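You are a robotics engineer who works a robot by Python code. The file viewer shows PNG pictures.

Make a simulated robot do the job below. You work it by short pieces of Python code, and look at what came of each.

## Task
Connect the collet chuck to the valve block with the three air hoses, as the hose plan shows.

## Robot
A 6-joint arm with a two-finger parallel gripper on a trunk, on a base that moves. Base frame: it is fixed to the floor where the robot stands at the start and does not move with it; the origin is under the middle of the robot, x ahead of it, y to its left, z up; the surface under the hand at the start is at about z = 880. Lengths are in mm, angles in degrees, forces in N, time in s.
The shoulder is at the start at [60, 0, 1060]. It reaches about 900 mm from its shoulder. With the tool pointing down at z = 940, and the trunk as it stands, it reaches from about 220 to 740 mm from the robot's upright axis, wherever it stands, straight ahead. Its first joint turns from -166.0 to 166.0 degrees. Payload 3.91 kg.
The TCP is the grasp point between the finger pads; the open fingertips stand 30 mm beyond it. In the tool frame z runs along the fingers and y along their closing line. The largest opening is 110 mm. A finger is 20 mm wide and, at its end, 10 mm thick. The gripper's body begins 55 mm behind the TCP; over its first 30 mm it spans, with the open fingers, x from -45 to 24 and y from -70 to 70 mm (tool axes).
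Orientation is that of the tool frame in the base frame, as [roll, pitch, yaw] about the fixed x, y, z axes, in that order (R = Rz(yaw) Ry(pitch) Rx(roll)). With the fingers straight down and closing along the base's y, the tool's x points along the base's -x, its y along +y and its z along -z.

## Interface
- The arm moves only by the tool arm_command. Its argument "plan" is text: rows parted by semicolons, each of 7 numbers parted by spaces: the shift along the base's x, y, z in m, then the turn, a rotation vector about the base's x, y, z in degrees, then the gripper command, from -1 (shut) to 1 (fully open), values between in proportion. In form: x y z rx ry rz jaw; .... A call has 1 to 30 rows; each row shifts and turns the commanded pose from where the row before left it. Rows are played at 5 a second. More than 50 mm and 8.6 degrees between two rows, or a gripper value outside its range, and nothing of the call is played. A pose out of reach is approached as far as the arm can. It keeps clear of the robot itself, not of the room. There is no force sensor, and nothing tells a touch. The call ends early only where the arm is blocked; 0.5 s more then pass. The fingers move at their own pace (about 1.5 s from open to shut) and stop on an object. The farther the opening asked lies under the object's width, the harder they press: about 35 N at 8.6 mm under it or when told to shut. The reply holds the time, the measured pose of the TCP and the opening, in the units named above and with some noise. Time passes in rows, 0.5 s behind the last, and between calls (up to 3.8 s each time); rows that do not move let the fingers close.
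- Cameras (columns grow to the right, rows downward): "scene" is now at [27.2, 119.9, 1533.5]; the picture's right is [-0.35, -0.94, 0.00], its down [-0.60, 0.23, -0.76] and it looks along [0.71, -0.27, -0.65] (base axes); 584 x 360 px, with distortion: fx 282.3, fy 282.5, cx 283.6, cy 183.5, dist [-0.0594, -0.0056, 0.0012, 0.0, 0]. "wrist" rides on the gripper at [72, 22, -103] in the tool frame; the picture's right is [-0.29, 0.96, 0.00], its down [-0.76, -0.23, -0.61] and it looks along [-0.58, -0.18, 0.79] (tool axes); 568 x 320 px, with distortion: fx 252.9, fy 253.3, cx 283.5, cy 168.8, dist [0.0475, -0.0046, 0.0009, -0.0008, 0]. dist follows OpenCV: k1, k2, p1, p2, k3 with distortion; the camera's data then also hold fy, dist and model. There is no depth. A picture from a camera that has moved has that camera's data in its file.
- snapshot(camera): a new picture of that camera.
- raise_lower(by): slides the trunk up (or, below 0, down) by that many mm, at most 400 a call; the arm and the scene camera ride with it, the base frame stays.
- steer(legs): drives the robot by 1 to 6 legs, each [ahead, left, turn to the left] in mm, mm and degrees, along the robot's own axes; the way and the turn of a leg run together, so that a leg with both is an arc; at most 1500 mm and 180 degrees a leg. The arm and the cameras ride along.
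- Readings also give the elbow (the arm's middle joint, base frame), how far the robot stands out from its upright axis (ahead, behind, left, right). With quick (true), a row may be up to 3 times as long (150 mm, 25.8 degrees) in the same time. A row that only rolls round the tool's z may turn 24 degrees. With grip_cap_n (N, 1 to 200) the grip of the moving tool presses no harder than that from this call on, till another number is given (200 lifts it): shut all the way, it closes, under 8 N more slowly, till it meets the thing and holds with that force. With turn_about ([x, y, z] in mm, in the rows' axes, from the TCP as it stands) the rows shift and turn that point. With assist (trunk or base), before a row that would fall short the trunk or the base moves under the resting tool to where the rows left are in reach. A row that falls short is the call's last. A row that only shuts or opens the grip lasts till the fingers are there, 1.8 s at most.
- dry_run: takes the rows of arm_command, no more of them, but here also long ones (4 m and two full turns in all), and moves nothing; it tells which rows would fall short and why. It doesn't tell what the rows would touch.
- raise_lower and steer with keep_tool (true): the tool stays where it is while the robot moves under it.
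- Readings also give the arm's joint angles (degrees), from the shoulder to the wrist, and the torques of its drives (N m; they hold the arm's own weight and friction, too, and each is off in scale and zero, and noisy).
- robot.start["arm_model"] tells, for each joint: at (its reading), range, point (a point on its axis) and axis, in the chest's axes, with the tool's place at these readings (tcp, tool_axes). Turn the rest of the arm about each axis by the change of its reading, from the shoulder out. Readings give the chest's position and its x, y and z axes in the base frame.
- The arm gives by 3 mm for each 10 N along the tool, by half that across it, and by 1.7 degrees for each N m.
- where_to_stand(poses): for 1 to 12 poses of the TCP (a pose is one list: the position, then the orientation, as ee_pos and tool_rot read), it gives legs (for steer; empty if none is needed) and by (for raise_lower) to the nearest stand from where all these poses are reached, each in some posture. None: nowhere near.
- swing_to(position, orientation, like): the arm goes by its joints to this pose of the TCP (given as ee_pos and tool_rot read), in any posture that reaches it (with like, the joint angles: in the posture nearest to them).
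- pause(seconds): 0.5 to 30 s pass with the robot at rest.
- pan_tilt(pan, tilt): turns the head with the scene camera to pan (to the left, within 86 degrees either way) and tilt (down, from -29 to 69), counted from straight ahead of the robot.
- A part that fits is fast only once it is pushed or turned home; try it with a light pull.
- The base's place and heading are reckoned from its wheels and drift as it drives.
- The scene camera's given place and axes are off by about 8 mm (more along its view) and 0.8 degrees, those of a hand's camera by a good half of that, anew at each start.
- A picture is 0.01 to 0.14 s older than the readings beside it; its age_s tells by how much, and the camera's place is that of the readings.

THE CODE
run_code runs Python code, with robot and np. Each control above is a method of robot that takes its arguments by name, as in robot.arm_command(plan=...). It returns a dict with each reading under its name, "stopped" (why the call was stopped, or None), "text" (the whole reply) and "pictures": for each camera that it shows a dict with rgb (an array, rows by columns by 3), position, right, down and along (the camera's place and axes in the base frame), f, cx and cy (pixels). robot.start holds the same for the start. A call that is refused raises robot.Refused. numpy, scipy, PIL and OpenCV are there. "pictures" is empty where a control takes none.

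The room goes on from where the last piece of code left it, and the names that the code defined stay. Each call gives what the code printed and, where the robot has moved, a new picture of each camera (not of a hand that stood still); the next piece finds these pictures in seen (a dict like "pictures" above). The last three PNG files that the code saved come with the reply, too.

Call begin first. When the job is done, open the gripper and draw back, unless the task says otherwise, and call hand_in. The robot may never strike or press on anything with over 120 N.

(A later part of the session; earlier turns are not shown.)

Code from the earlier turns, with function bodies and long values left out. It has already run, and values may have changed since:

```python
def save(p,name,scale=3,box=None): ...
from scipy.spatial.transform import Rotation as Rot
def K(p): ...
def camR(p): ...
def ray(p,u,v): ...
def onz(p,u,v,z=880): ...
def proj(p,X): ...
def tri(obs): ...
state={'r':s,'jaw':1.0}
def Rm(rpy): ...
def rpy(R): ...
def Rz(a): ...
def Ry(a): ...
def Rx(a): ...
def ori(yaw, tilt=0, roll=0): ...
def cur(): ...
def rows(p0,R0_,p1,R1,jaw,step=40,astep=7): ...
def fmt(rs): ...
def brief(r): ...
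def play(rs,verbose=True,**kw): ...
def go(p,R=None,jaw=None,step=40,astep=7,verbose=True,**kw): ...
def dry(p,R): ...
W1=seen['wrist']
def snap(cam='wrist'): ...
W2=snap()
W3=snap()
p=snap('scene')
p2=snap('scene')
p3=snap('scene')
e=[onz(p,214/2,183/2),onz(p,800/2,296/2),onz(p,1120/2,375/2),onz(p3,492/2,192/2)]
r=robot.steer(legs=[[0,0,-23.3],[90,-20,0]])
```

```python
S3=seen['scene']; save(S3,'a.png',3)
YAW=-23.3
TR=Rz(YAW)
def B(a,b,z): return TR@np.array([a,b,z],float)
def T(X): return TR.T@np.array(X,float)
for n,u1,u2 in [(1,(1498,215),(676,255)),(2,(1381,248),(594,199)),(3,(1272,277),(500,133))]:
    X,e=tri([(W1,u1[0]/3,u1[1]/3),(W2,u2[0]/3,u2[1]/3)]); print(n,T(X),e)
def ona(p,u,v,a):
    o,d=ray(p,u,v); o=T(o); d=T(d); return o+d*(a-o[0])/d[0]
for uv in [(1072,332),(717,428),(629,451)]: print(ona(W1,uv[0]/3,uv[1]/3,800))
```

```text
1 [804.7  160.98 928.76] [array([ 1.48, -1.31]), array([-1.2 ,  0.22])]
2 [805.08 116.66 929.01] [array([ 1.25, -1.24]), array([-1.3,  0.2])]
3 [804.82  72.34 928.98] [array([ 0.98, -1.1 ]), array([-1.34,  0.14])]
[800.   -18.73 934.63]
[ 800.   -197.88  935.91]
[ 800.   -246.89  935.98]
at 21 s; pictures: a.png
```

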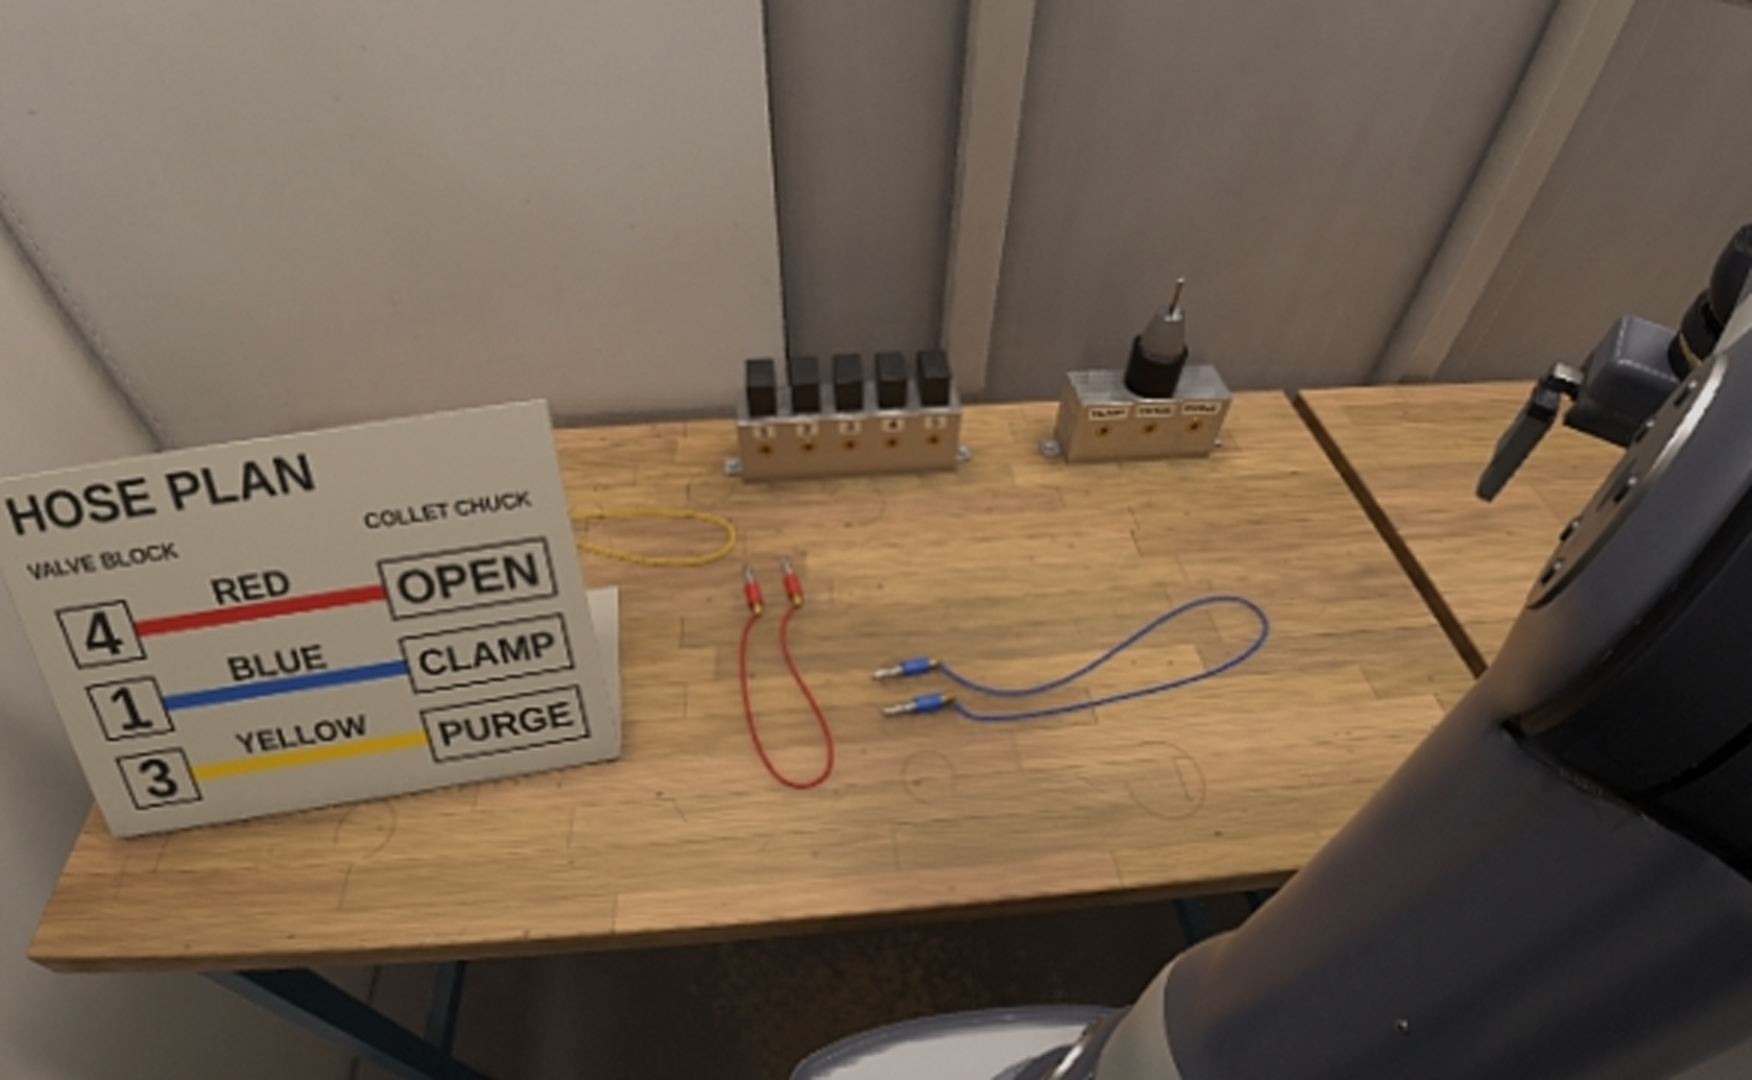

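```python
def oT(yaw=0,tilt=0,roll=0): return ori(YAW+yaw,tilt,roll)
def gT(a,b,z,yaw=0,tilt=0,roll=0,**kw): return go(B(a,b,z),oT(yaw,tilt,roll),**kw)
def still(cam='wrist',n=3):
    ps=[snap(cam) for i in range(n)]
    p=dict(ps[-1]); p['rgb']=np.mean([q['rgb'].astype(float) for q in ps],0).round().astype(np.uint8)
    p['ee']=np.mean([q['ee'] for q in ps],0)
    p['R']=Rot.from_matrix([Rm(q['rot']) for q in ps]).mean().as_matrix()
    p['ees']=[q['ee'] for q in ps]; p['rots']=[q['rot'] for q in ps]; p['poss']=[q['position'] for q in ps]
    p['q']=state['r']['joint angles']; p['chest']=state['r']['chest position']
    return p
gT(560,-100,1100,0,25)
gT(700,70,1000,0,25)
robot.pause(seconds=0.5)
V=[still()]
print(V[0]['ees'],V[0]['rots'],V[0]['poss'])
save(V[0],'a.png',3)
```

```text
t 23.6 pos [474.1, -313.6, 1099.3] rot [180.0, 25.1, 156.9] gap 109.9 q [13.7, 8.8, 0.0, 100.5, 8.2, 46.5, -18.4] stopped None
t 26.0 pos [670.5, -212.7, 1000.9] rot [180.0, 25.1, 156.8] gap 109.9 q [-11.1, 36.0, 0.0, 82.0, -7.5, 37.4, 15.8] stopped None
[array([ 670.5, -212.7, 1000.9]), array([ 670.5, -212.7, 1000.9]), array([ 670.5, -212.7, 1000.9])] [array([180. ,  25.1, 156.8]), array([180. ,  25.1, 156.8]), array([180. ,  25.1, 156.8])] [array([ 580.7, -150.3, 1064.6]), array([ 580.7, -150.3, 1064.6]), array([ 580.7, -150.3, 1064.6])]
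at 27 s; pictures: scene, wrist, a.png
```

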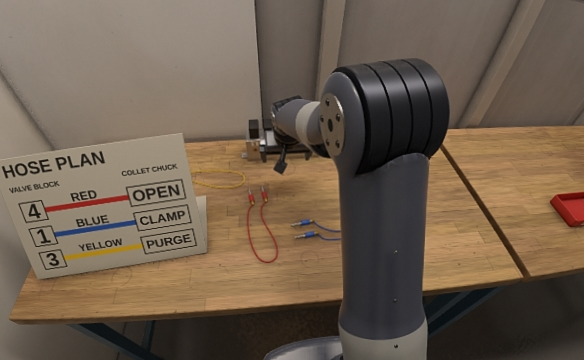

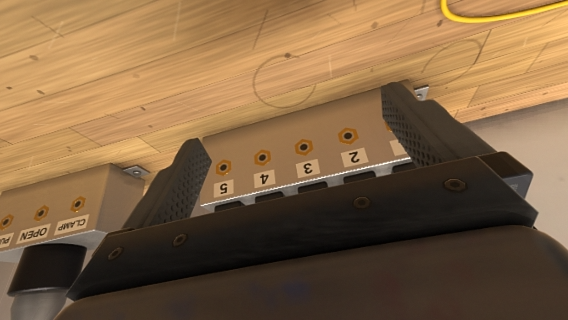

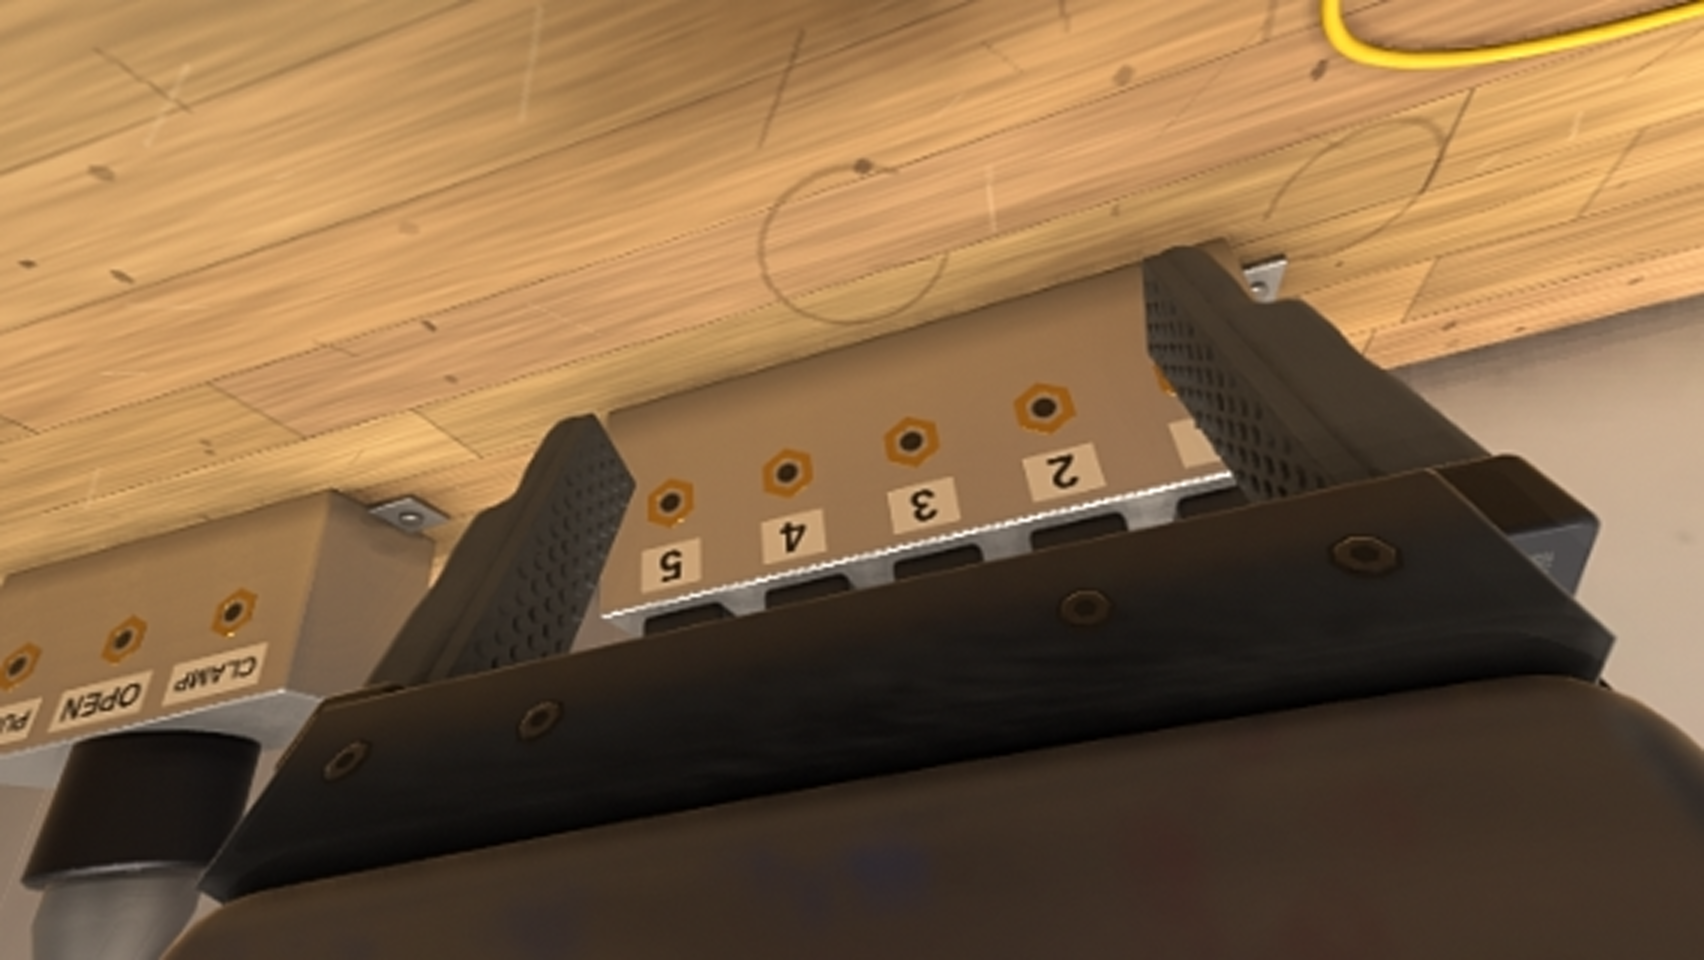

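```python
poses=[(745,110,960,0,25,0),(745,40,960,0,25,0),(730,70,1000,0,45,0),(720,0,990,30,30,0),(720,110,990,-30,30,0),(740,70,990,0,10,0),(700,40,1010,0,35,20),(700,40,1010,0,35,-20),
       (700,-110,1020,0,35,0),(745,-220,960,0,25,0),(745,-270,960,0,25,0),(720,-190,990,-30,30,0),(720,-290,990,25,35,0),(720,-240,1000,0,45,0)]
for ps in poses:
    r=gT(*ps)
    if r['stopped']: break
    robot.pause(seconds=0.5)
    v=still(n=2); v['cmd']=ps; V.append(v)
for v in V:
    Rc=camR(v); print(v['R'].T@(v['position']-v['ee']), Rot.from_matrix(v['R'].T@Rc).as_rotvec(degrees=True), T(v['ee']))
def mosaic(ims,name,cols=3,scale=1):
    ims=[i['rgb'] if isinstance(i,dict) else i for i in ims]
    while len(ims)%cols: ims.append(ims[0]*0)
    m=np.vstack([np.hstack(ims[i:i+cols]) for i in range(0,len(ims),cols)])
    save(m,name,scale)
mosaic(V,'a.png')
```

```text
t 27.4 pos [728.3, -194.2, 958.1] rot [-179.7, 24.8, 156.4] gap 109.9 q [-14.6, 46.7, 0.0, 71.6, -10.1, 38.0, 21.4] stopped None
t 28.7 pos [698.7, -258.4, 962.4] rot [179.6, 25.1, 156.8] gap 109.9 q [-6.6, 44.5, 0.0, 75.1, -3.8, 35.6, 8.9] stopped None
t 30.3 pos [699.6, -223.6, 998.8] rot [179.9, 45.0, 156.5] gap 109.9 q [-12.0, 36.8, 0.0, 89.9, -43.7, 12.2, 51.6] stopped None
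t 33.0 pos [661.2, -283.6, 990.3] rot [-179.9, 30.1, -173.0] gap 109.9 q [3.4, 38.9, 0.0, 81.1, 27.2, 37.3, -52.2] stopped None
t 35.9 pos [704.3, -183.9, 990.1] rot [179.7, 29.8, 126.5] gap 109.9 q [-20.7, 43.2, 0.0, 73.6, -31.2, 47.6, 68.9] stopped None
t 38.0 pos [707.5, -229.7, 988.7] rot [-179.7, 10.1, 156.8] gap 109.9 q [-9.4, 48.3, 0.0, 59.8, -2.0, 62.0, 10.0] stopped None
t 40.0 pos [657.0, -239.3, 1010.6] rot [156.1, 32.7, 143.4] gap 109.9 q [-0.6, 32.5, 0.0, 91.7, 41.5, 24.6, -26.7] stopped None
t 42.2 pos [660.1, -238.4, 1009.7] rot [-156.2, 32.5, 170.1] gap 109.9 q [-15.5, 34.8, 0.0, 87.8, -47.1, 35.0, 43.2] stopped None
t 44.0 pos [600.0, -379.2, 1021.4] rot [179.7, 35.0, 156.5] gap 109.9 q [11.7, 32.0, 0.0, 88.1, 15.8, 26.4, -23.8] stopped None
t 45.8 pos [596.4, -497.1, 959.5] rot [-179.5, 25.1, 156.9] gap 109.9 q [21.1, 49.3, 0.0, 66.8, 13.1, 41.0, -29.5] stopped None
t 47.2 pos [577.3, -542.4, 958.8] rot [179.9, 25.0, 156.6] gap 109.9 q [26.0, 52.3, 0.0, 61.2, 15.5, 44.9, -35.0] stopped None
t 49.3 pos [586.2, -459.4, 990.7] rot [180.0, 30.2, 126.2] gap 109.9 q [13.6, 40.8, 0.0, 77.7, -14.9, 33.2, 26.9] stopped None
t 51.9 pos [546.4, -551.1, 989.8] rot [179.9, 34.5, -177.8] gap 109.9 q [34.3, 50.9, 0.0, 61.0, 36.7, 55.3, -78.0] stopped None
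t 53.6 pos [566.9, -506.4, 1000.1] rot [179.9, 45.1, 156.1] gap 109.9 q [27.0, 40.7, 0.0, 82.8, 52.9, 23.4, -69.9] stopped None
[  69.98   21.98 -103.13] [-25.71 -34.75 102.54] [ 699.95   69.86 1000.9 ]
[  72.14   21.35 -103.29] [-26.03 -34.52 102.61] [745.72 109.71 958.1 ]
[  70.29   22.36 -103.  ] [-25.63 -34.73 102.54] [743.93  39.04 962.4 ]
[  71.66   21.43 -101.75] [-25.8  -34.76 102.55] [730.99  71.36 998.8 ]
[  72.     22.11 -102.  ] [-25.64 -34.91 102.61] [719.45   1.06 990.3 ]
[  72.68   20.74 -102.48] [-25.54 -35.   102.54] [719.6  109.68 990.1 ]
[  73.46   22.87 -102.79] [-25.77 -34.71 102.64] [740.66  68.88 988.7 ]
[  70.17   22.95 -102.14] [-25.63 -34.68 102.6 ] [ 698.07   40.09 1010.6 ]
[  71.39   21.04 -102.4 ] [-25.75 -34.7  102.61] [ 700.56   42.14 1009.7 ]
[  72.15   22.91 -104.48] [-25.54 -34.8  102.41] [ 701.06 -110.95 1021.4 ]
[  71.54   23.3  -101.96] [-25.7  -34.58 102.63] [ 744.39 -220.66  959.5 ]
[  71.27   22.49 -102.27] [-25.76 -34.76 102.47] [ 744.76 -269.82  958.8 ]
[  70.17   20.28 -101.47] [-25.92 -34.32 102.35] [ 720.11 -190.07  990.7 ]
[  72.64   22.33 -102.67] [-25.71 -34.81 102.67] [ 719.82 -290.03  989.8 ]
[  72.23   21.77 -103.47] [-25.76 -34.62 102.58] [ 720.97 -240.87 1000.1 ]
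at 54 s; pictures: scene, wrist, a.png
```

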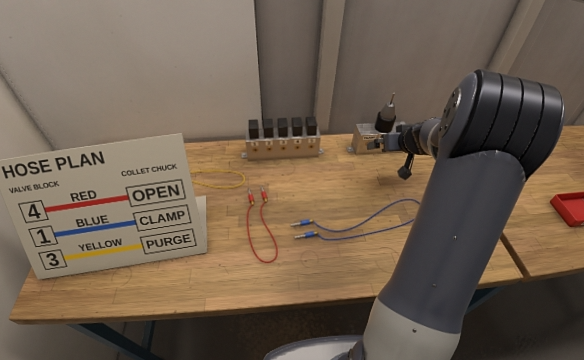

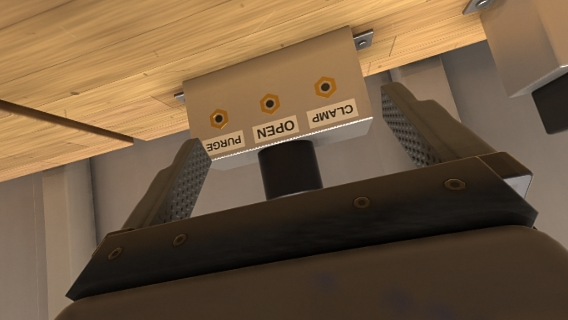

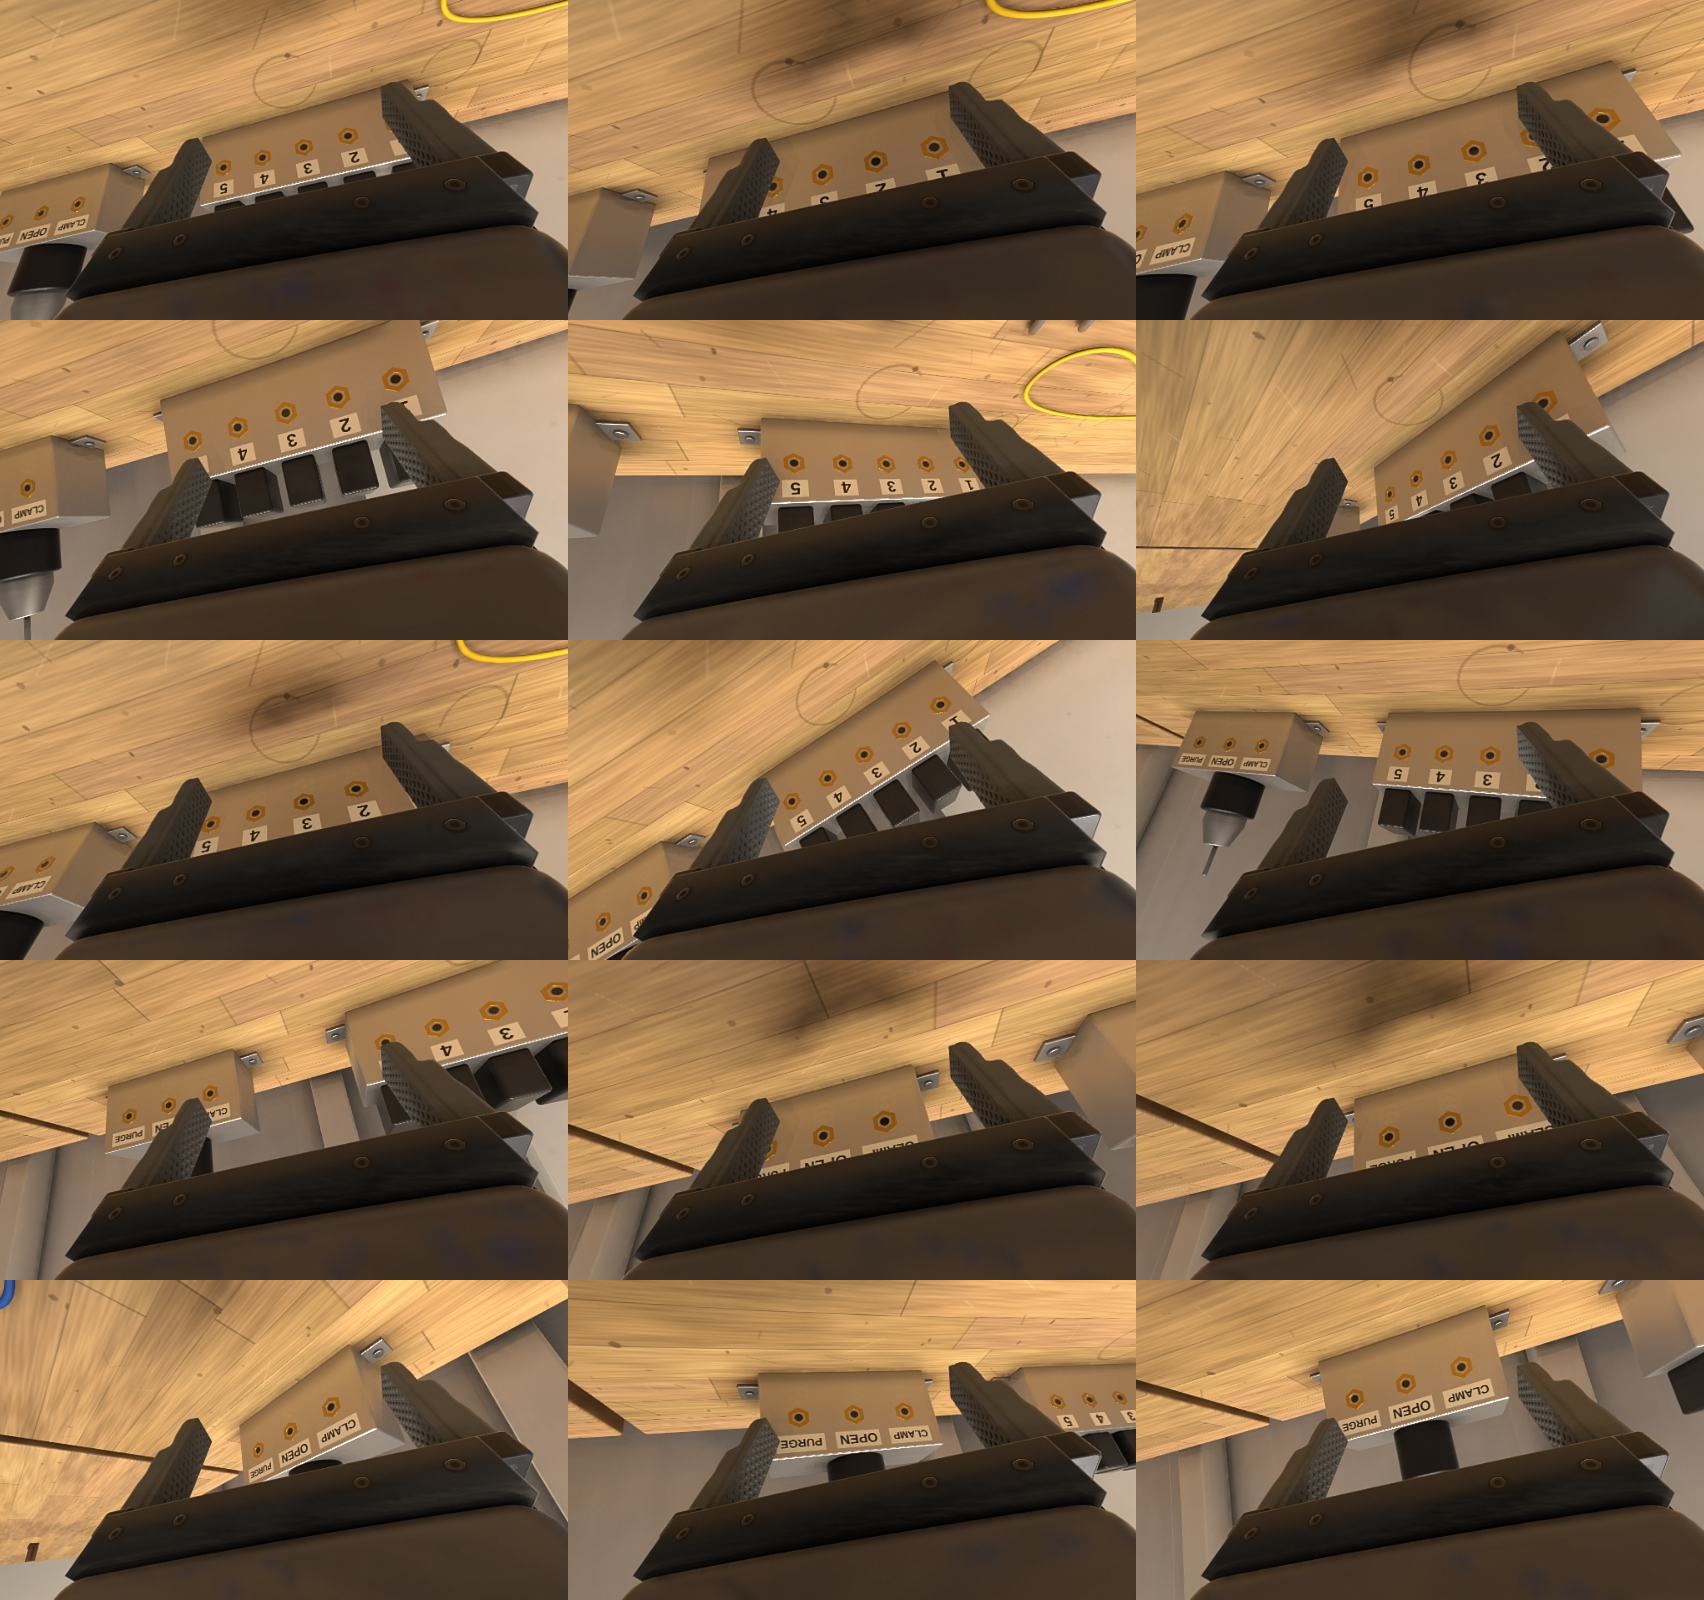

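```python
from scipy.optimize import least_squares
from scipy import ndimage as ndi
names=['1','2','3','4','5','CLAMP','OPEN','PURGE']
P0={n:B(805,161-44.6*i,930) for i,n in enumerate(names[:5])}
P0.update({'CLAMP':B(805,-200,930),'OPEN':B(805,-250,930),'PURGE':B(805,-300,930)})
def find_hole(p,uv,rad=9):
    g=p['rgb'].astype(float)[:,:,0]
    u0,v0=int(round(uv[0])),int(round(uv[1]))
    w=rad+8
    if u0<w or v0<w or u0>=g.shape[1]-w or v0>=g.shape[0]-w: return None
    sub=g[v0-w:v0+w+1,u0-w:u0+w+1]
    m=sub<85
    lab,n=ndi.label(m); best=None
    for i in range(1,n+1):
        mm=lab==i; A=mm.sum()
        if A<8 or A>200: continue
        if mm[0].any() or mm[-1].any() or mm[:,0].any() or mm[:,-1].any(): continue
        c=np.array(ndi.center_of_mass(mm)); d=np.linalg.norm(c-w)
        if d<rad and (best is None or d<best[0]): best=(d,mm)
    if best is None: return None
    mm=ndi.binary_dilation(best[1],iterations=1); ring=ndi.binary_dilation(mm,iterations=1)&~mm
    bg=np.median(sub[ring]); lo=np.percentile(sub[best[1]],25)
    wt=np.clip((0.85*bg+0.15*lo-sub)/(0.7*(bg-lo)),0,1)*mm
    c=ndi.center_of_mass(wt)
    return np.array([u0-w+c[1],v0-w+c[0]]),wt.sum()
obs=[]
for i,v in enumerate(V):
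    for n in names:
        uv=proj(v,P0[n]); h=find_hole(v,uv)
        if h is not None: obs.append((i,n,h[0]))
print(len(obs))
def corr(p,x):
    q=dict(p); Rc=camR(p); Rn=Rc@Rot.from_rotvec(x[3:6],degrees=True).as_matrix()
    q['position']=np.array(p['position'])+Rc@x[:3]; q['right'],q['down'],q['along']=Rn.T; return q
def res(x):
    Vc=[corr(v,x[:6]) for v in V]; P=x[6:].reshape(-1,3)
    return np.concatenate([proj(Vc[i],P[names.index(n)])-uv for i,n,uv in obs])
x0=np.r_[np.zeros(6),np.concatenate([P0[n] for n in names])]
sol=least_squares(res,x0,loss='soft_l1',f_scale=0.3)
e=res(sol.x).reshape(-1,2); print('rms',np.sqrt((e**2).mean()),np.median(abs(e)))
cov=np.linalg.inv(sol.jac.T@sol.jac)*(e**2).mean()
print(sol.x[:6],np.sqrt(np.diag(cov))[:9])
for n,X in zip(names,sol.x[6:].reshape(-1,3)): print(n,T(X))
for i in range(len(V)):
    print(i,[(n,tuple(np.round(e[k],1))) for k,(j,n,uv) in enumerate(obs) if j==i].__repr__().replace('np.float64',''))
```

```text
61
rms 0.7121816440781684 0.2748860027029707
[-1.04  5.41 -4.62  0.03 -0.4  -0.16] [1.09 1.43 0.91 0.23 0.18 0.1  1.8  0.9  1.2 ]
1 [809.49 158.14 929.85]
2 [807.74 112.51 930.85]
3 [808.14  67.77 930.96]
4 [808.89  22.79 930.79]
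5 [809.3  -22.24 930.73]
CLAMP [ 810.59 -210.85  930.79]
OPEN [ 810.48 -262.29  930.96]
PURGE [ 810.44 -314.09  931.16]
0 [('2', ((-0.3), (-1.2))), ('3', ((-0.2), (-1.0))), ('4', ((-0.1), (-0.9))), ('5', ((-0.1), (-0.9))), ('CLAMP', ((-0.0), (-0.7))), ('OPEN', ((0.2), (-0.9)))]
1 [('1', ((0.3), (0.4))), ('2', ((-0.4), (0.4))), ('3', ((-0.2), (0.6)))]
2 [('1', ((-0.5), (-1.5))), ('3', ((-0.1), (-1.5))), ('4', ((-0.2), (-1.4))), ('5', ((-0.1), (-1.4))), ('CLAMP', ((-0.2), (-1.3)))]
3 [('1', ((0.4), (0.4))), ('2', ((-0.0), (0.6))), ('3', ((-0.0), (0.9))), ('4', ((-0.1), (0.9))), ('5', ((-0.3), (0.9)))]
4 [('1', ((0.1), (-0.2))), ('2', ((0.9), (-0.4))), ('3', ((0.8), (-0.2))), ('4', ((0.4), (-0.2))), ('5', ((0.2), (-0.2)))]
5 [('2', ((1.8), (-0.2))), ('3', ((1.9), (-0.0))), ('4', ((2.1), (-0.0))), ('5', ((2.1), (0.0)))]
6 [('2', ((0.0), (1.6))), ('3', ((0.3), (1.6))), ('4', ((0.4), (1.8))), ('5', ((0.5), (1.8))), ('CLAMP', ((0.7), (1.6)))]
7 [('1', ((-0.1), (-0.5))), ('2', ((-0.2), (-0.7))), ('3', ((-0.1), (-0.4))), ('4', ((-0.1), (-0.3))), ('5', ((-0.2), (-0.2))), ('CLAMP', ((-0.4), (0.2))), ('OPEN', ((-0.3), (0.2)))]
8 [('1', ((-0.3), (0.1))), ('3', ((-0.2), (0.2))), ('4', ((-0.2), (0.3))), ('5', ((-0.1), (0.3))), ('CLAMP', ((-0.2), (0.3))), ('OPEN', ((-0.1), (0.3))), ('PURGE', ((-0.3), (0.4)))]
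9 [('3', ((-0.1), (-0.1))), ('4', ((-0.3), (-0.0))), ('CLAMP', ((0.1), (-0.2))), ('OPEN', ((0.6), (-0.5))), ('PURGE', ((0.8), (-0.6)))]
10 [('OPEN', ((-1.4), (0.4)))]
11 [('PURGE', ((-1.4), (-0.2)))]
12 [('CLAMP', ((0.3), (0.2))), ('OPEN', ((0.2), (0.0))), ('PURGE', ((0.1), (0.2)))]
13 [('4', ((0.2), (0.3))), ('5', ((0.0), (0.4)))]
14 [('OPEN', ((0.1), (-0.2))), ('PURGE', ((0.2), (0.0)))]
at 54 s; pictures: none, as the robot has not moved
```

```python
tn=np.mean([v['R'].T@(v['position']-v['ee']) for v in V],0)
Rn=Rot.from_matrix([v['R'].T@camR(v) for v in V]).mean().as_matrix()
print(tn,Rn)
def withpose(v,pos,R):
    q=dict(v); q['position']=pos+R@tn; q['right'],q['down'],q['along']=(R@Rn).T; return q
def campose(v):
    R=camR(v)@Rn.T; return v['position']-R@tn,R
def fit(VV):
    def res(x):
        Vc=[corr(v,x[:6]) for v in VV]; P=x[6:].reshape(-1,3)
        return np.concatenate([proj(Vc[i],P[names.index(n)])-uv for i,n,uv in obs])
    sol=least_squares(res,x0); e=res(sol.x); print('rms',np.sqrt((e**2).mean()),sol.x[:6],T(sol.x[12:15])); return sol
fit(V); fit([withpose(v,v['ee'],v['R']) for v in V])
fit([withpose(v,(v['ee']+campose(v)[0])/2,Rot.from_matrix([v['R'],campose(v)[1]]).mean().as_matrix()) for v in V])
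V[0]['cmd']=(700,70,1000,0,25,0)
fit([withpose(v,B(*v['cmd'][:3]),oT(*v['cmd'][3:])) for v in V])
for v in V: print(T(v['ee'])-v['cmd'][:3],T(campose(v)[0])-v['cmd'][:3],v['chest'],v['ees'][0]-v['ees'][1])
for i in range(4):
    r=robot.pause(seconds=0.5); p=snap(); print(r['ee_pos'],r['tool_rot'],r['joint angles'],r['chest position'],p['ee'],p['position'],p['along'])
```

```text
[  71.58   21.99 -102.62] [[-0.29 -0.76 -0.58]
 [ 0.96 -0.23 -0.18]
 [ 0.   -0.61  0.79]]
rms 0.6665823334780693 [-1.42  4.61 -5.27 -0.03 -0.25 -0.16] [807.    68.11 930.92]
rms 0.4261120428041281 [-1.07  3.31 -4.42  0.06 -0.47 -0.34] [808.94  67.71 927.64]
rms 0.3867863770874357 [-1.24  3.96 -4.83  0.02 -0.36 -0.25] [807.97  67.92 929.27]
rms 0.907217348723408 [-1.44  5.89 -4.67  0.02 -0.12 -0.16] [808.86  68.25 930.88]
[-0.05 -0.14  0.9 ] [ 1.19 -0.23  2.07] [75.0, -53.5, 1059.4] [0. 0. 0.]
[ 0.72 -0.29 -1.9 ] [ 0.12 -0.36 -1.42] [75.2, -53.5, 1059.5] [0. 0. 0.]
[-1.07 -0.96  2.4 ] [-0.13 -0.72  3.21] [75.1, -53.7, 1059.4] [0. 0. 0.]
[ 0.99  1.36 -1.2 ] [ 1.58  0.8  -1.7 ] [75.0, -53.5, 1059.4] [0. 0. 0.]
[-0.55  1.06  0.3 ] [-0.46  0.76 -0.32] [75.0, -53.8, 1059.4] [0. 0. 0.]
[-0.4  -0.32  0.1 ] [-2.15 -1.47 -0.44] [75.1, -53.4, 1059.4] [0. 0. 0.]
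[ 0.66 -1.12 -1.3 ] [-1.2  -0.23 -1.44] [75.2, -53.6, 1059.4] [0. 0. 0.]
[-1.93  0.09  0.6 ] [-0.57  0.84  1.13] [74.9, -53.7, 1059.4] [0. 0. 0.]
[ 0.56  2.14 -0.3 ] [ 0.85  1.24 -0.05] [75.0, -53.5, 1059.4] [0. 0. 0.]
[ 1.06 -0.95  1.4 ] [-0.54 -0.28  2.54] [74.7, -54.0, 1059.4] [0. 0. 0.]
[-0.61 -0.66 -0.5 ] [-0.38  0.78 -1.29] [74.4, -54.8, 1059.8] [0. 0. 0.]
[-0.24  0.18 -1.2 ] [ 0.27  0.68 -1.28] [74.4, -55.0, 1059.7] [0. 0. 0.]
[ 0.11 -0.07  0.7 ] [ 1.33 -1.74  0.25] [74.4, -54.7, 1059.7] [0. 0. 0.]
[-0.18 -0.03 -0.2 ] [-1.05 -0.34 -0.69] [74.3, -55.1, 1059.8] [0. 0. 0.]
[ 0.97 -0.87  0.1 ] [-0.08 -0.92  0.16] [74.3, -54.8, 1059.7] [0. 0. 0.]
[566.7, -506.2, 1000.4] [179.9, 44.9, 156.4] [27.1, 40.7, 0.0, 82.7, 52.7, 23.7, -69.9] [74.3, -54.8, 1059.7] [ 566.9 -506.4 1000.1] [ 462.1 -436.3 1021.9] [ 0.82 -0.55 -0.15]
[566.7, -506.2, 1000.4] [179.9, 44.9, 156.4] [27.1, 40.7, 0.0, 82.7, 52.7, 23.7, -69.9] [74.3, -54.8, 1059.7] [ 566.9 -506.4 1000.1] [ 462.1 -436.3 1021.9] [ 0.82 -0.55 -0.15]
[566.7, -506.2, 1000.4] [179.9, 44.9, 156.4] [27.1, 40.7, 0.0, 82.7, 52.7, 23.7, -69.9] [74.3, -54.8, 1059.7] [ 566.9 -506.4 1000.1] [ 462.1 -436.3 1021.9] [ 0.82 -0.55 -0.15]
[566.7, -506.2, 1000.4] [179.9, 44.9, 156.4] [27.1, 40.7, 0.0, 82.7, 52.7, 23.7, -69.9] [74.3, -54.8, 1059.7] [ 566.9 -506.4 1000.1] [ 462.1 -436.3 1021.9] [ 0.82 -0.55 -0.15]
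at 56 s; pictures: scene, wrist
```

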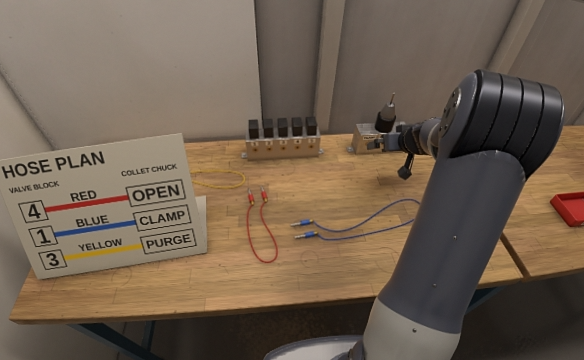

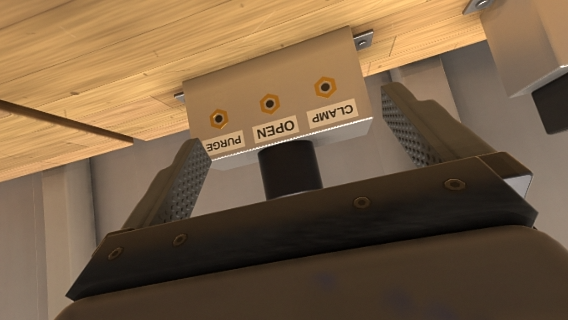

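```python
HE=np.array([-1.24,3.96,-4.83,0.02,-0.36,-0.25])
def toolcam(p,he=None):
    q=withpose(p,np.zeros(3),np.eye(3)); return corr(q,HE if he is None else he)
tc=toolcam(V[0]); print(tc['position'])
pts=[(x,y,30) for x in (-10,10) for y in (-55,55)]
print(proj(tc,pts)*3); print(proj(toolcam(V[0],np.zeros(6)),pts)*3)
# track commanded pose from now on
def still(cam='wrist',n=2,wait=0.5):
    r=robot.pause(seconds=wait); state['r']=r
    ps=[robot.snapshot(camera=cam)['pictures'][cam] for i in range(n)]
    p=dict(ps[-1]); p['rgb']=np.mean([q['rgb'].astype(float) for q in ps],0).round().astype(np.uint8)
    p['ee']=np.array(r['ee_pos']); p['R']=Rm(r['tool_rot']); p['q']=r['joint angles']; p['gap']=r['finger_gap']; p['tq']=r['joint torques']
    if 'cp' in state: p['cp']=state['cp'].copy(); p['cR']=state['cR'].copy()
    return p
gT(620,-100,1050,0,25)
gT(620,140,1000,0,10)
Q=[still()]
gT(635,150,950,0,20)
Q.append(still())
save(Q[0],'a.png',3);save(Q[1],'b.png',3)
```

```text
[  71.74   20.75 -108.86]
[[ 638.85  484.86]
 [1141.25  356.12]
 [ 595.26  410.41]
 [1134.21  259.69]]
[[ 621.46  503.05]
 [1137.92  370.64]
 [ 575.03  427.61]
 [1130.42  272.48]]
t 57.7 pos [528.9, -336.5, 1048.8] rot [179.9, 25.0, 156.8] gap 109.9 q [11.6, 21.0, 0.0, 95.2, 8.0, 39.4, -17.0] stopped None
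t 60.1 pos [623.4, -116.2, 1001.6] rot [-179.7, 10.3, 156.8] gap 109.9 q [-20.5, 33.4, 0.0, 83.1, -4.6, 53.9, 22.6] stopped None
t 61.5 pos [643.8, -113.8, 950.0] rot [179.5, 19.5, 156.5] gap 109.9 q [-22.1, 37.6, 0.0, 88.8, -11.6, 35.7, 30.4] stopped None
at 62 s; pictures: scene, wrist, a.png, b.png
```

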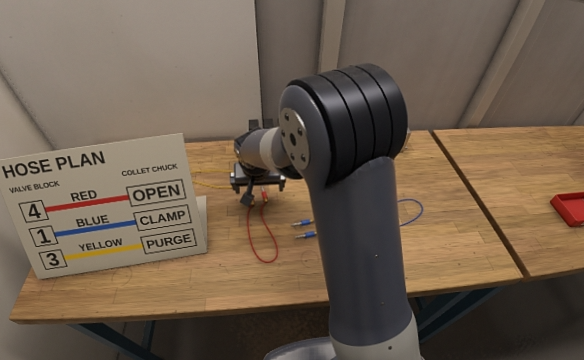

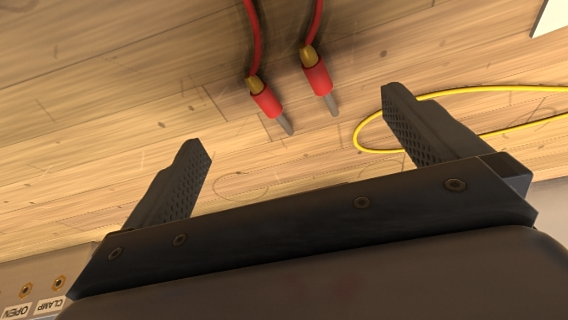

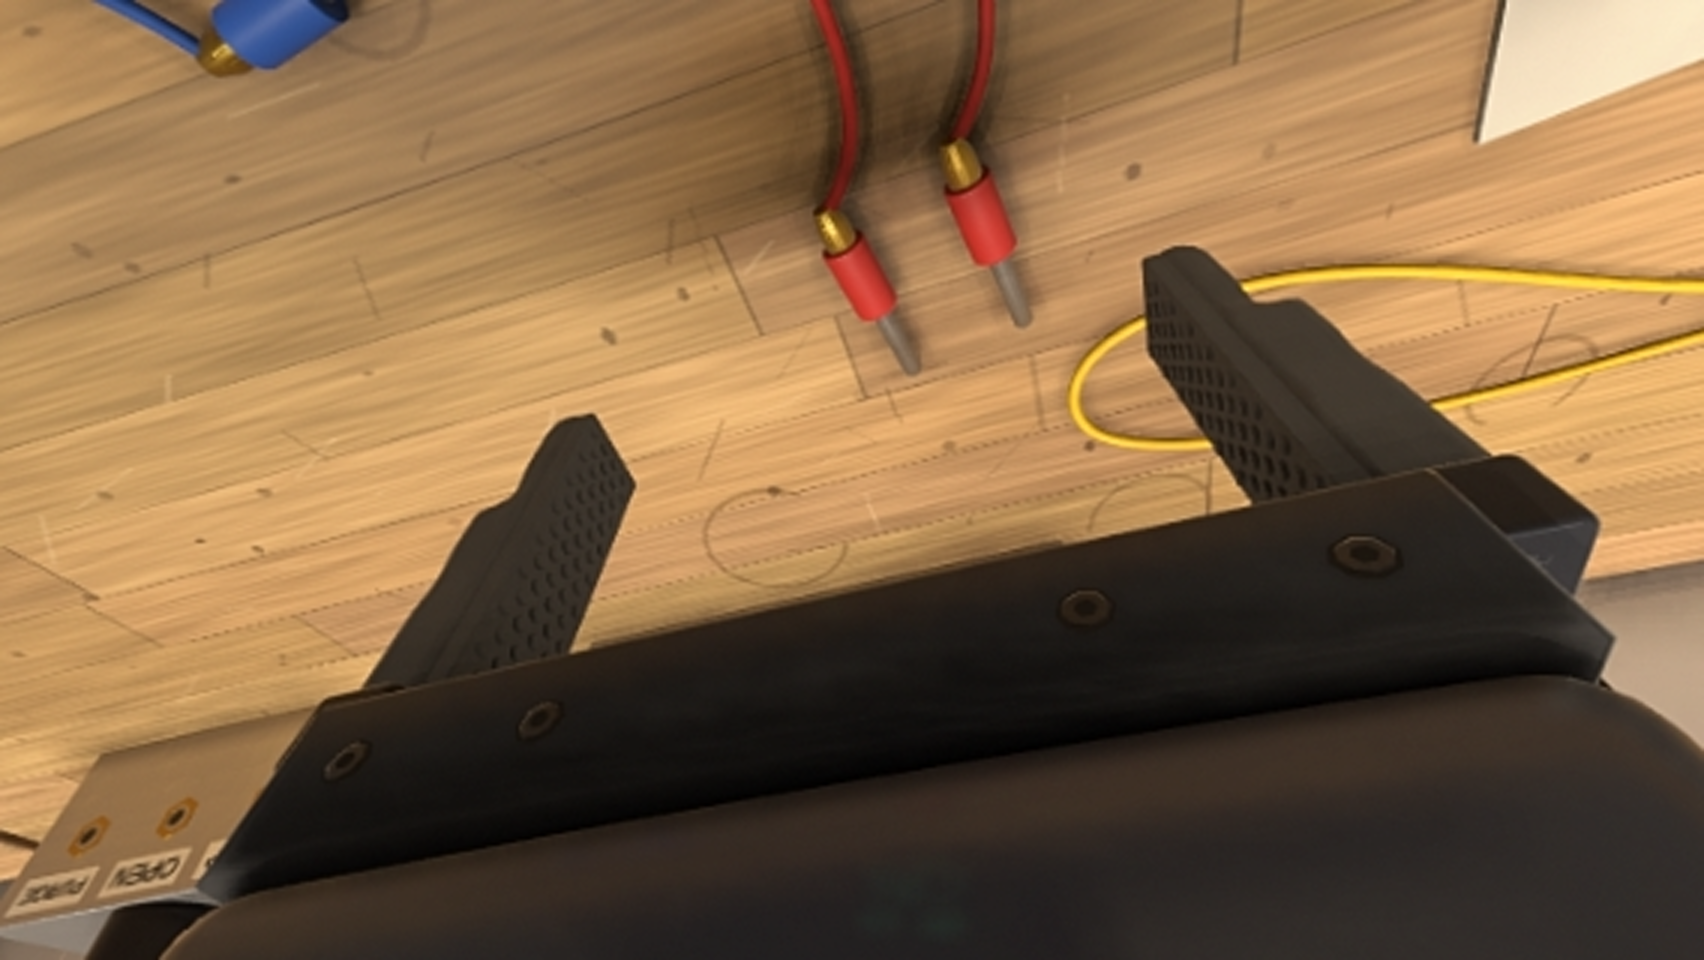

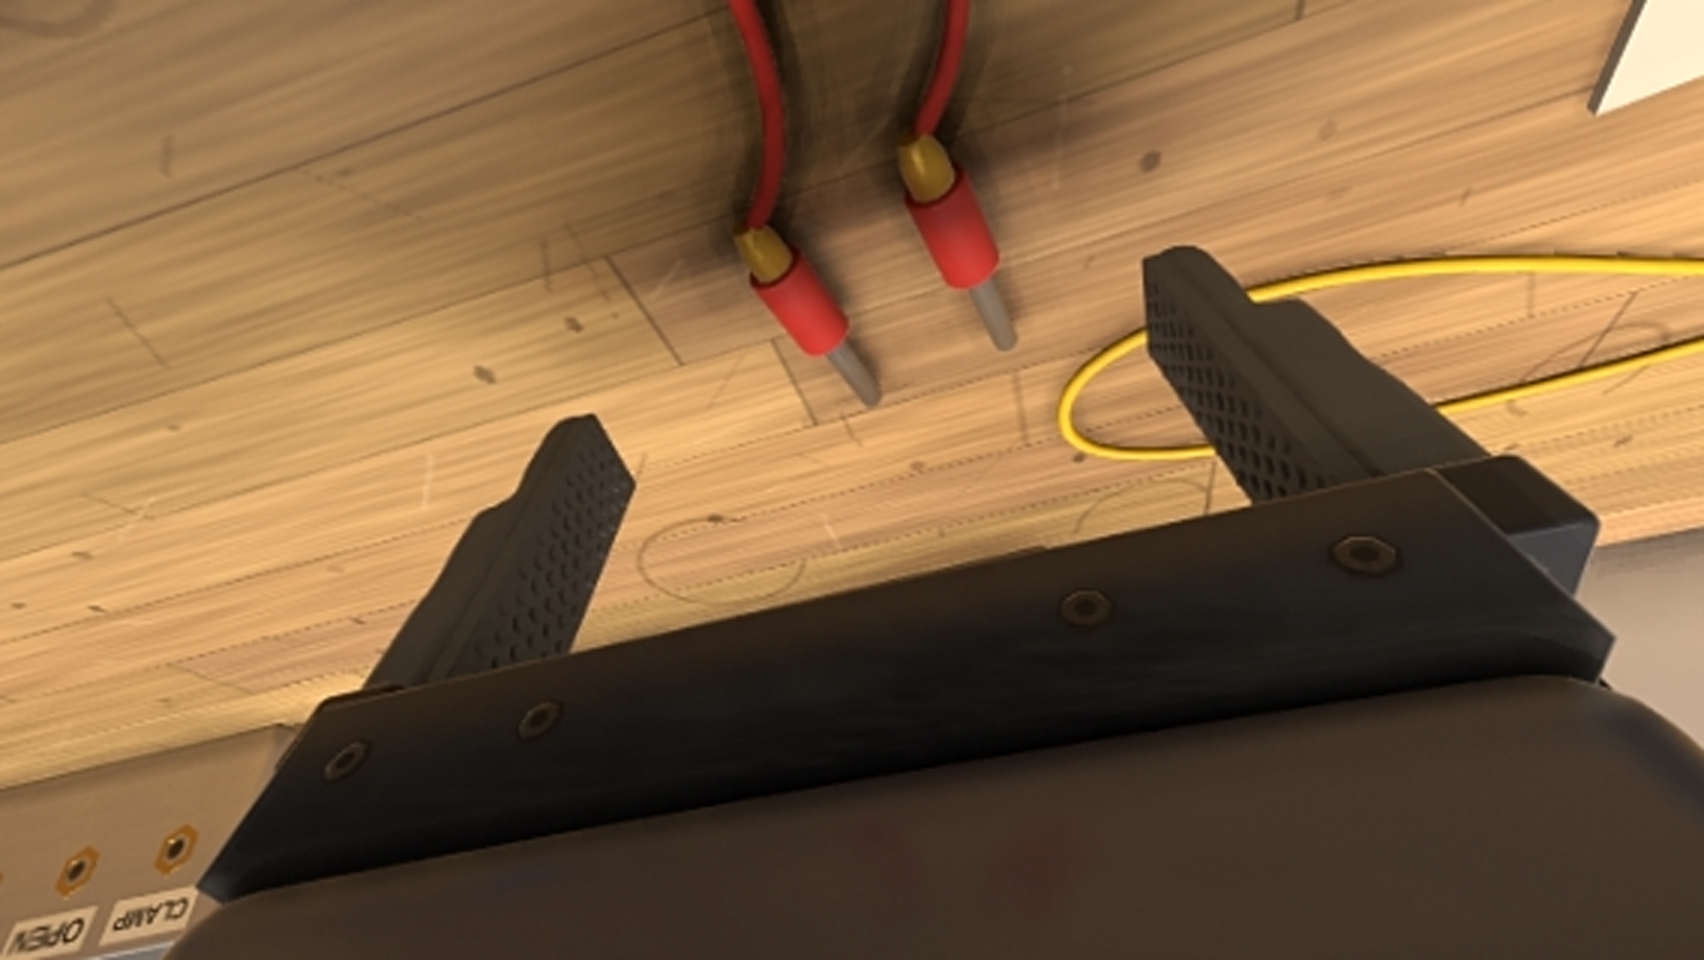

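```python
state['cp'],state['cR']=cur()
LOG=[]
def go(p,R=None,jaw=None,step=40,astep=7,verbose=True,**kw):
    p0,Rc=state['cp'],state['cR']
    if R is None: R=Rc
    if jaw is not None: state['jaw']=jaw
    r=play(rows(p0,Rc,p,R,state['jaw'],step,astep),False,**kw)
    state['cp'],state['cR']=np.array(p,float),R
    m,Rmz=cur(); d=T(m-state['cp']); dr=T(Rot.from_matrix(Rmz@R.T).as_rotvec(degrees=True))
    LOG.append((d,dr))
    if verbose: print('t',r['clock'],'T',T(m),'dev',d,dr,'gap',r['finger_gap'],'q',r['joint angles'],r['stopped'] or '')
    if r['stopped']: raise RuntimeError(r['text'])
    return r
for ps in [(645,120,1000,0,0),(645,120,970,45,0),(645,120,960,90,0),(645,140,960,90,-20),(640,120,1000,30,10),(640,150,970,-40,10),(660,130,960,0,20)]:
    gT(*ps); v=still(); Q.append(v)
    print('   after',T(v['ee']-v['cp']),T(campose(v)[0]-v['cp']),T(Rot.from_matrix(v['R']@v['cR'].T).as_rotvec(degrees=True)),T(Rot.from_matrix(campose(v)[1]@v['cR'].T).as_rotvec(degrees=True)))
mosaic(Q,'a.png')
```

```text
t 63.3 T [644.97 120.66 999.5 ] dev [-0.03  0.66 -0.5 ] [-0.1 -0.2 -0. ] gap 109.9 q [-16.2, 40.5, 0.0, 71.1, -0.2, 68.2, 16.2] 
   after [-0.06  0.75 -0.6 ] [ 0.23  3.09 -0.02] [-0.1 -0.3 -0. ] [-0.21 -0.26 -0.03]
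t 65.8 T [643.83 121.04 969.5 ] dev [-1.17  1.04 -0.5 ] [ 0.07 -0.21  0.1 ] gap 109.9 q [-16.2, 42.7, 0.0, 73.1, 0.0, 64.0, -29.1] 
   after [-1.1   0.63 -1.6 ] [-1.51  2.7  -2.23] [ 0.07 -0.21  0.1 ] [ 0.08 -0.21  0.11]
t 68.2 T [644.6  122.78 958.9 ] dev [-0.4   2.78 -1.1 ] [0.3 0.  0.4] gap 109.9 q [-16.1, 43.5, 0.0, 73.6, 0.3, 62.7, -74.5] 
   after [-0.3   2.82 -1.  ] [0.61 2.39 0.39] [0.3 0.  0.3] [ 0.44 -0.14  0.18]
t 69.7 T [644.19 141.44 959.5 ] dev [-0.81  1.44 -0.5 ] [0.2 0.  0.2] gap 109.9 q [-25.3, 48.8, 0.0, 66.3, -18.6, 74.2, -58.4] 
   after [-0.69  1.17 -0.5 ] [ 0.03  1.61 -0.35] [ 0.3  -0.19  0.27] [ 0.24 -0.09  0.14]
t 72.7 T [640.4  122.17 999.8 ] dev [ 0.4   2.17 -0.2 ] [-0.04 -0.14  0.08] gap 109.9 q [-15.4, 35.3, 0.0, 80.5, 2.9, 54.4, -16.3] 
   after [ 0.4   2.17 -0.3 ] [ 0.38  2.08 -0.36] [-0.29 -0.28  0.13] [-0.13 -0.22  0.18]
t 75.7 T [640.4 152.  969.1] dev [ 0.4  2.  -0.9] [-0.22  0.05 -0.03] gap 109.9 q [-23.1, 41.4, 0.0, 75.9, -10.6, 58.5, 68.2] 
   after [ 0.27  2.06 -0.8 ] [ 0.66  2.77 -0.52] [-0.08  0.06  0.18] [-0.1  -0.19  0.13]
t 77.8 T [659.54 131.07 960.1 ] dev [-0.46  1.07  0.1 ] [-0.19 -0.4   0.53] gap 109.9 q [-19.2, 38.3, 0.0, 85.6, -10.9, 37.3, 26.2] 
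   after [-0.48  1.38  0.2 ] [-0.19  1.03 -0.45] [-0.28 -0.4   0.1 ] [-0.2  -0.46  0.27]
at 78 s; pictures: scene, wrist, a.png
```

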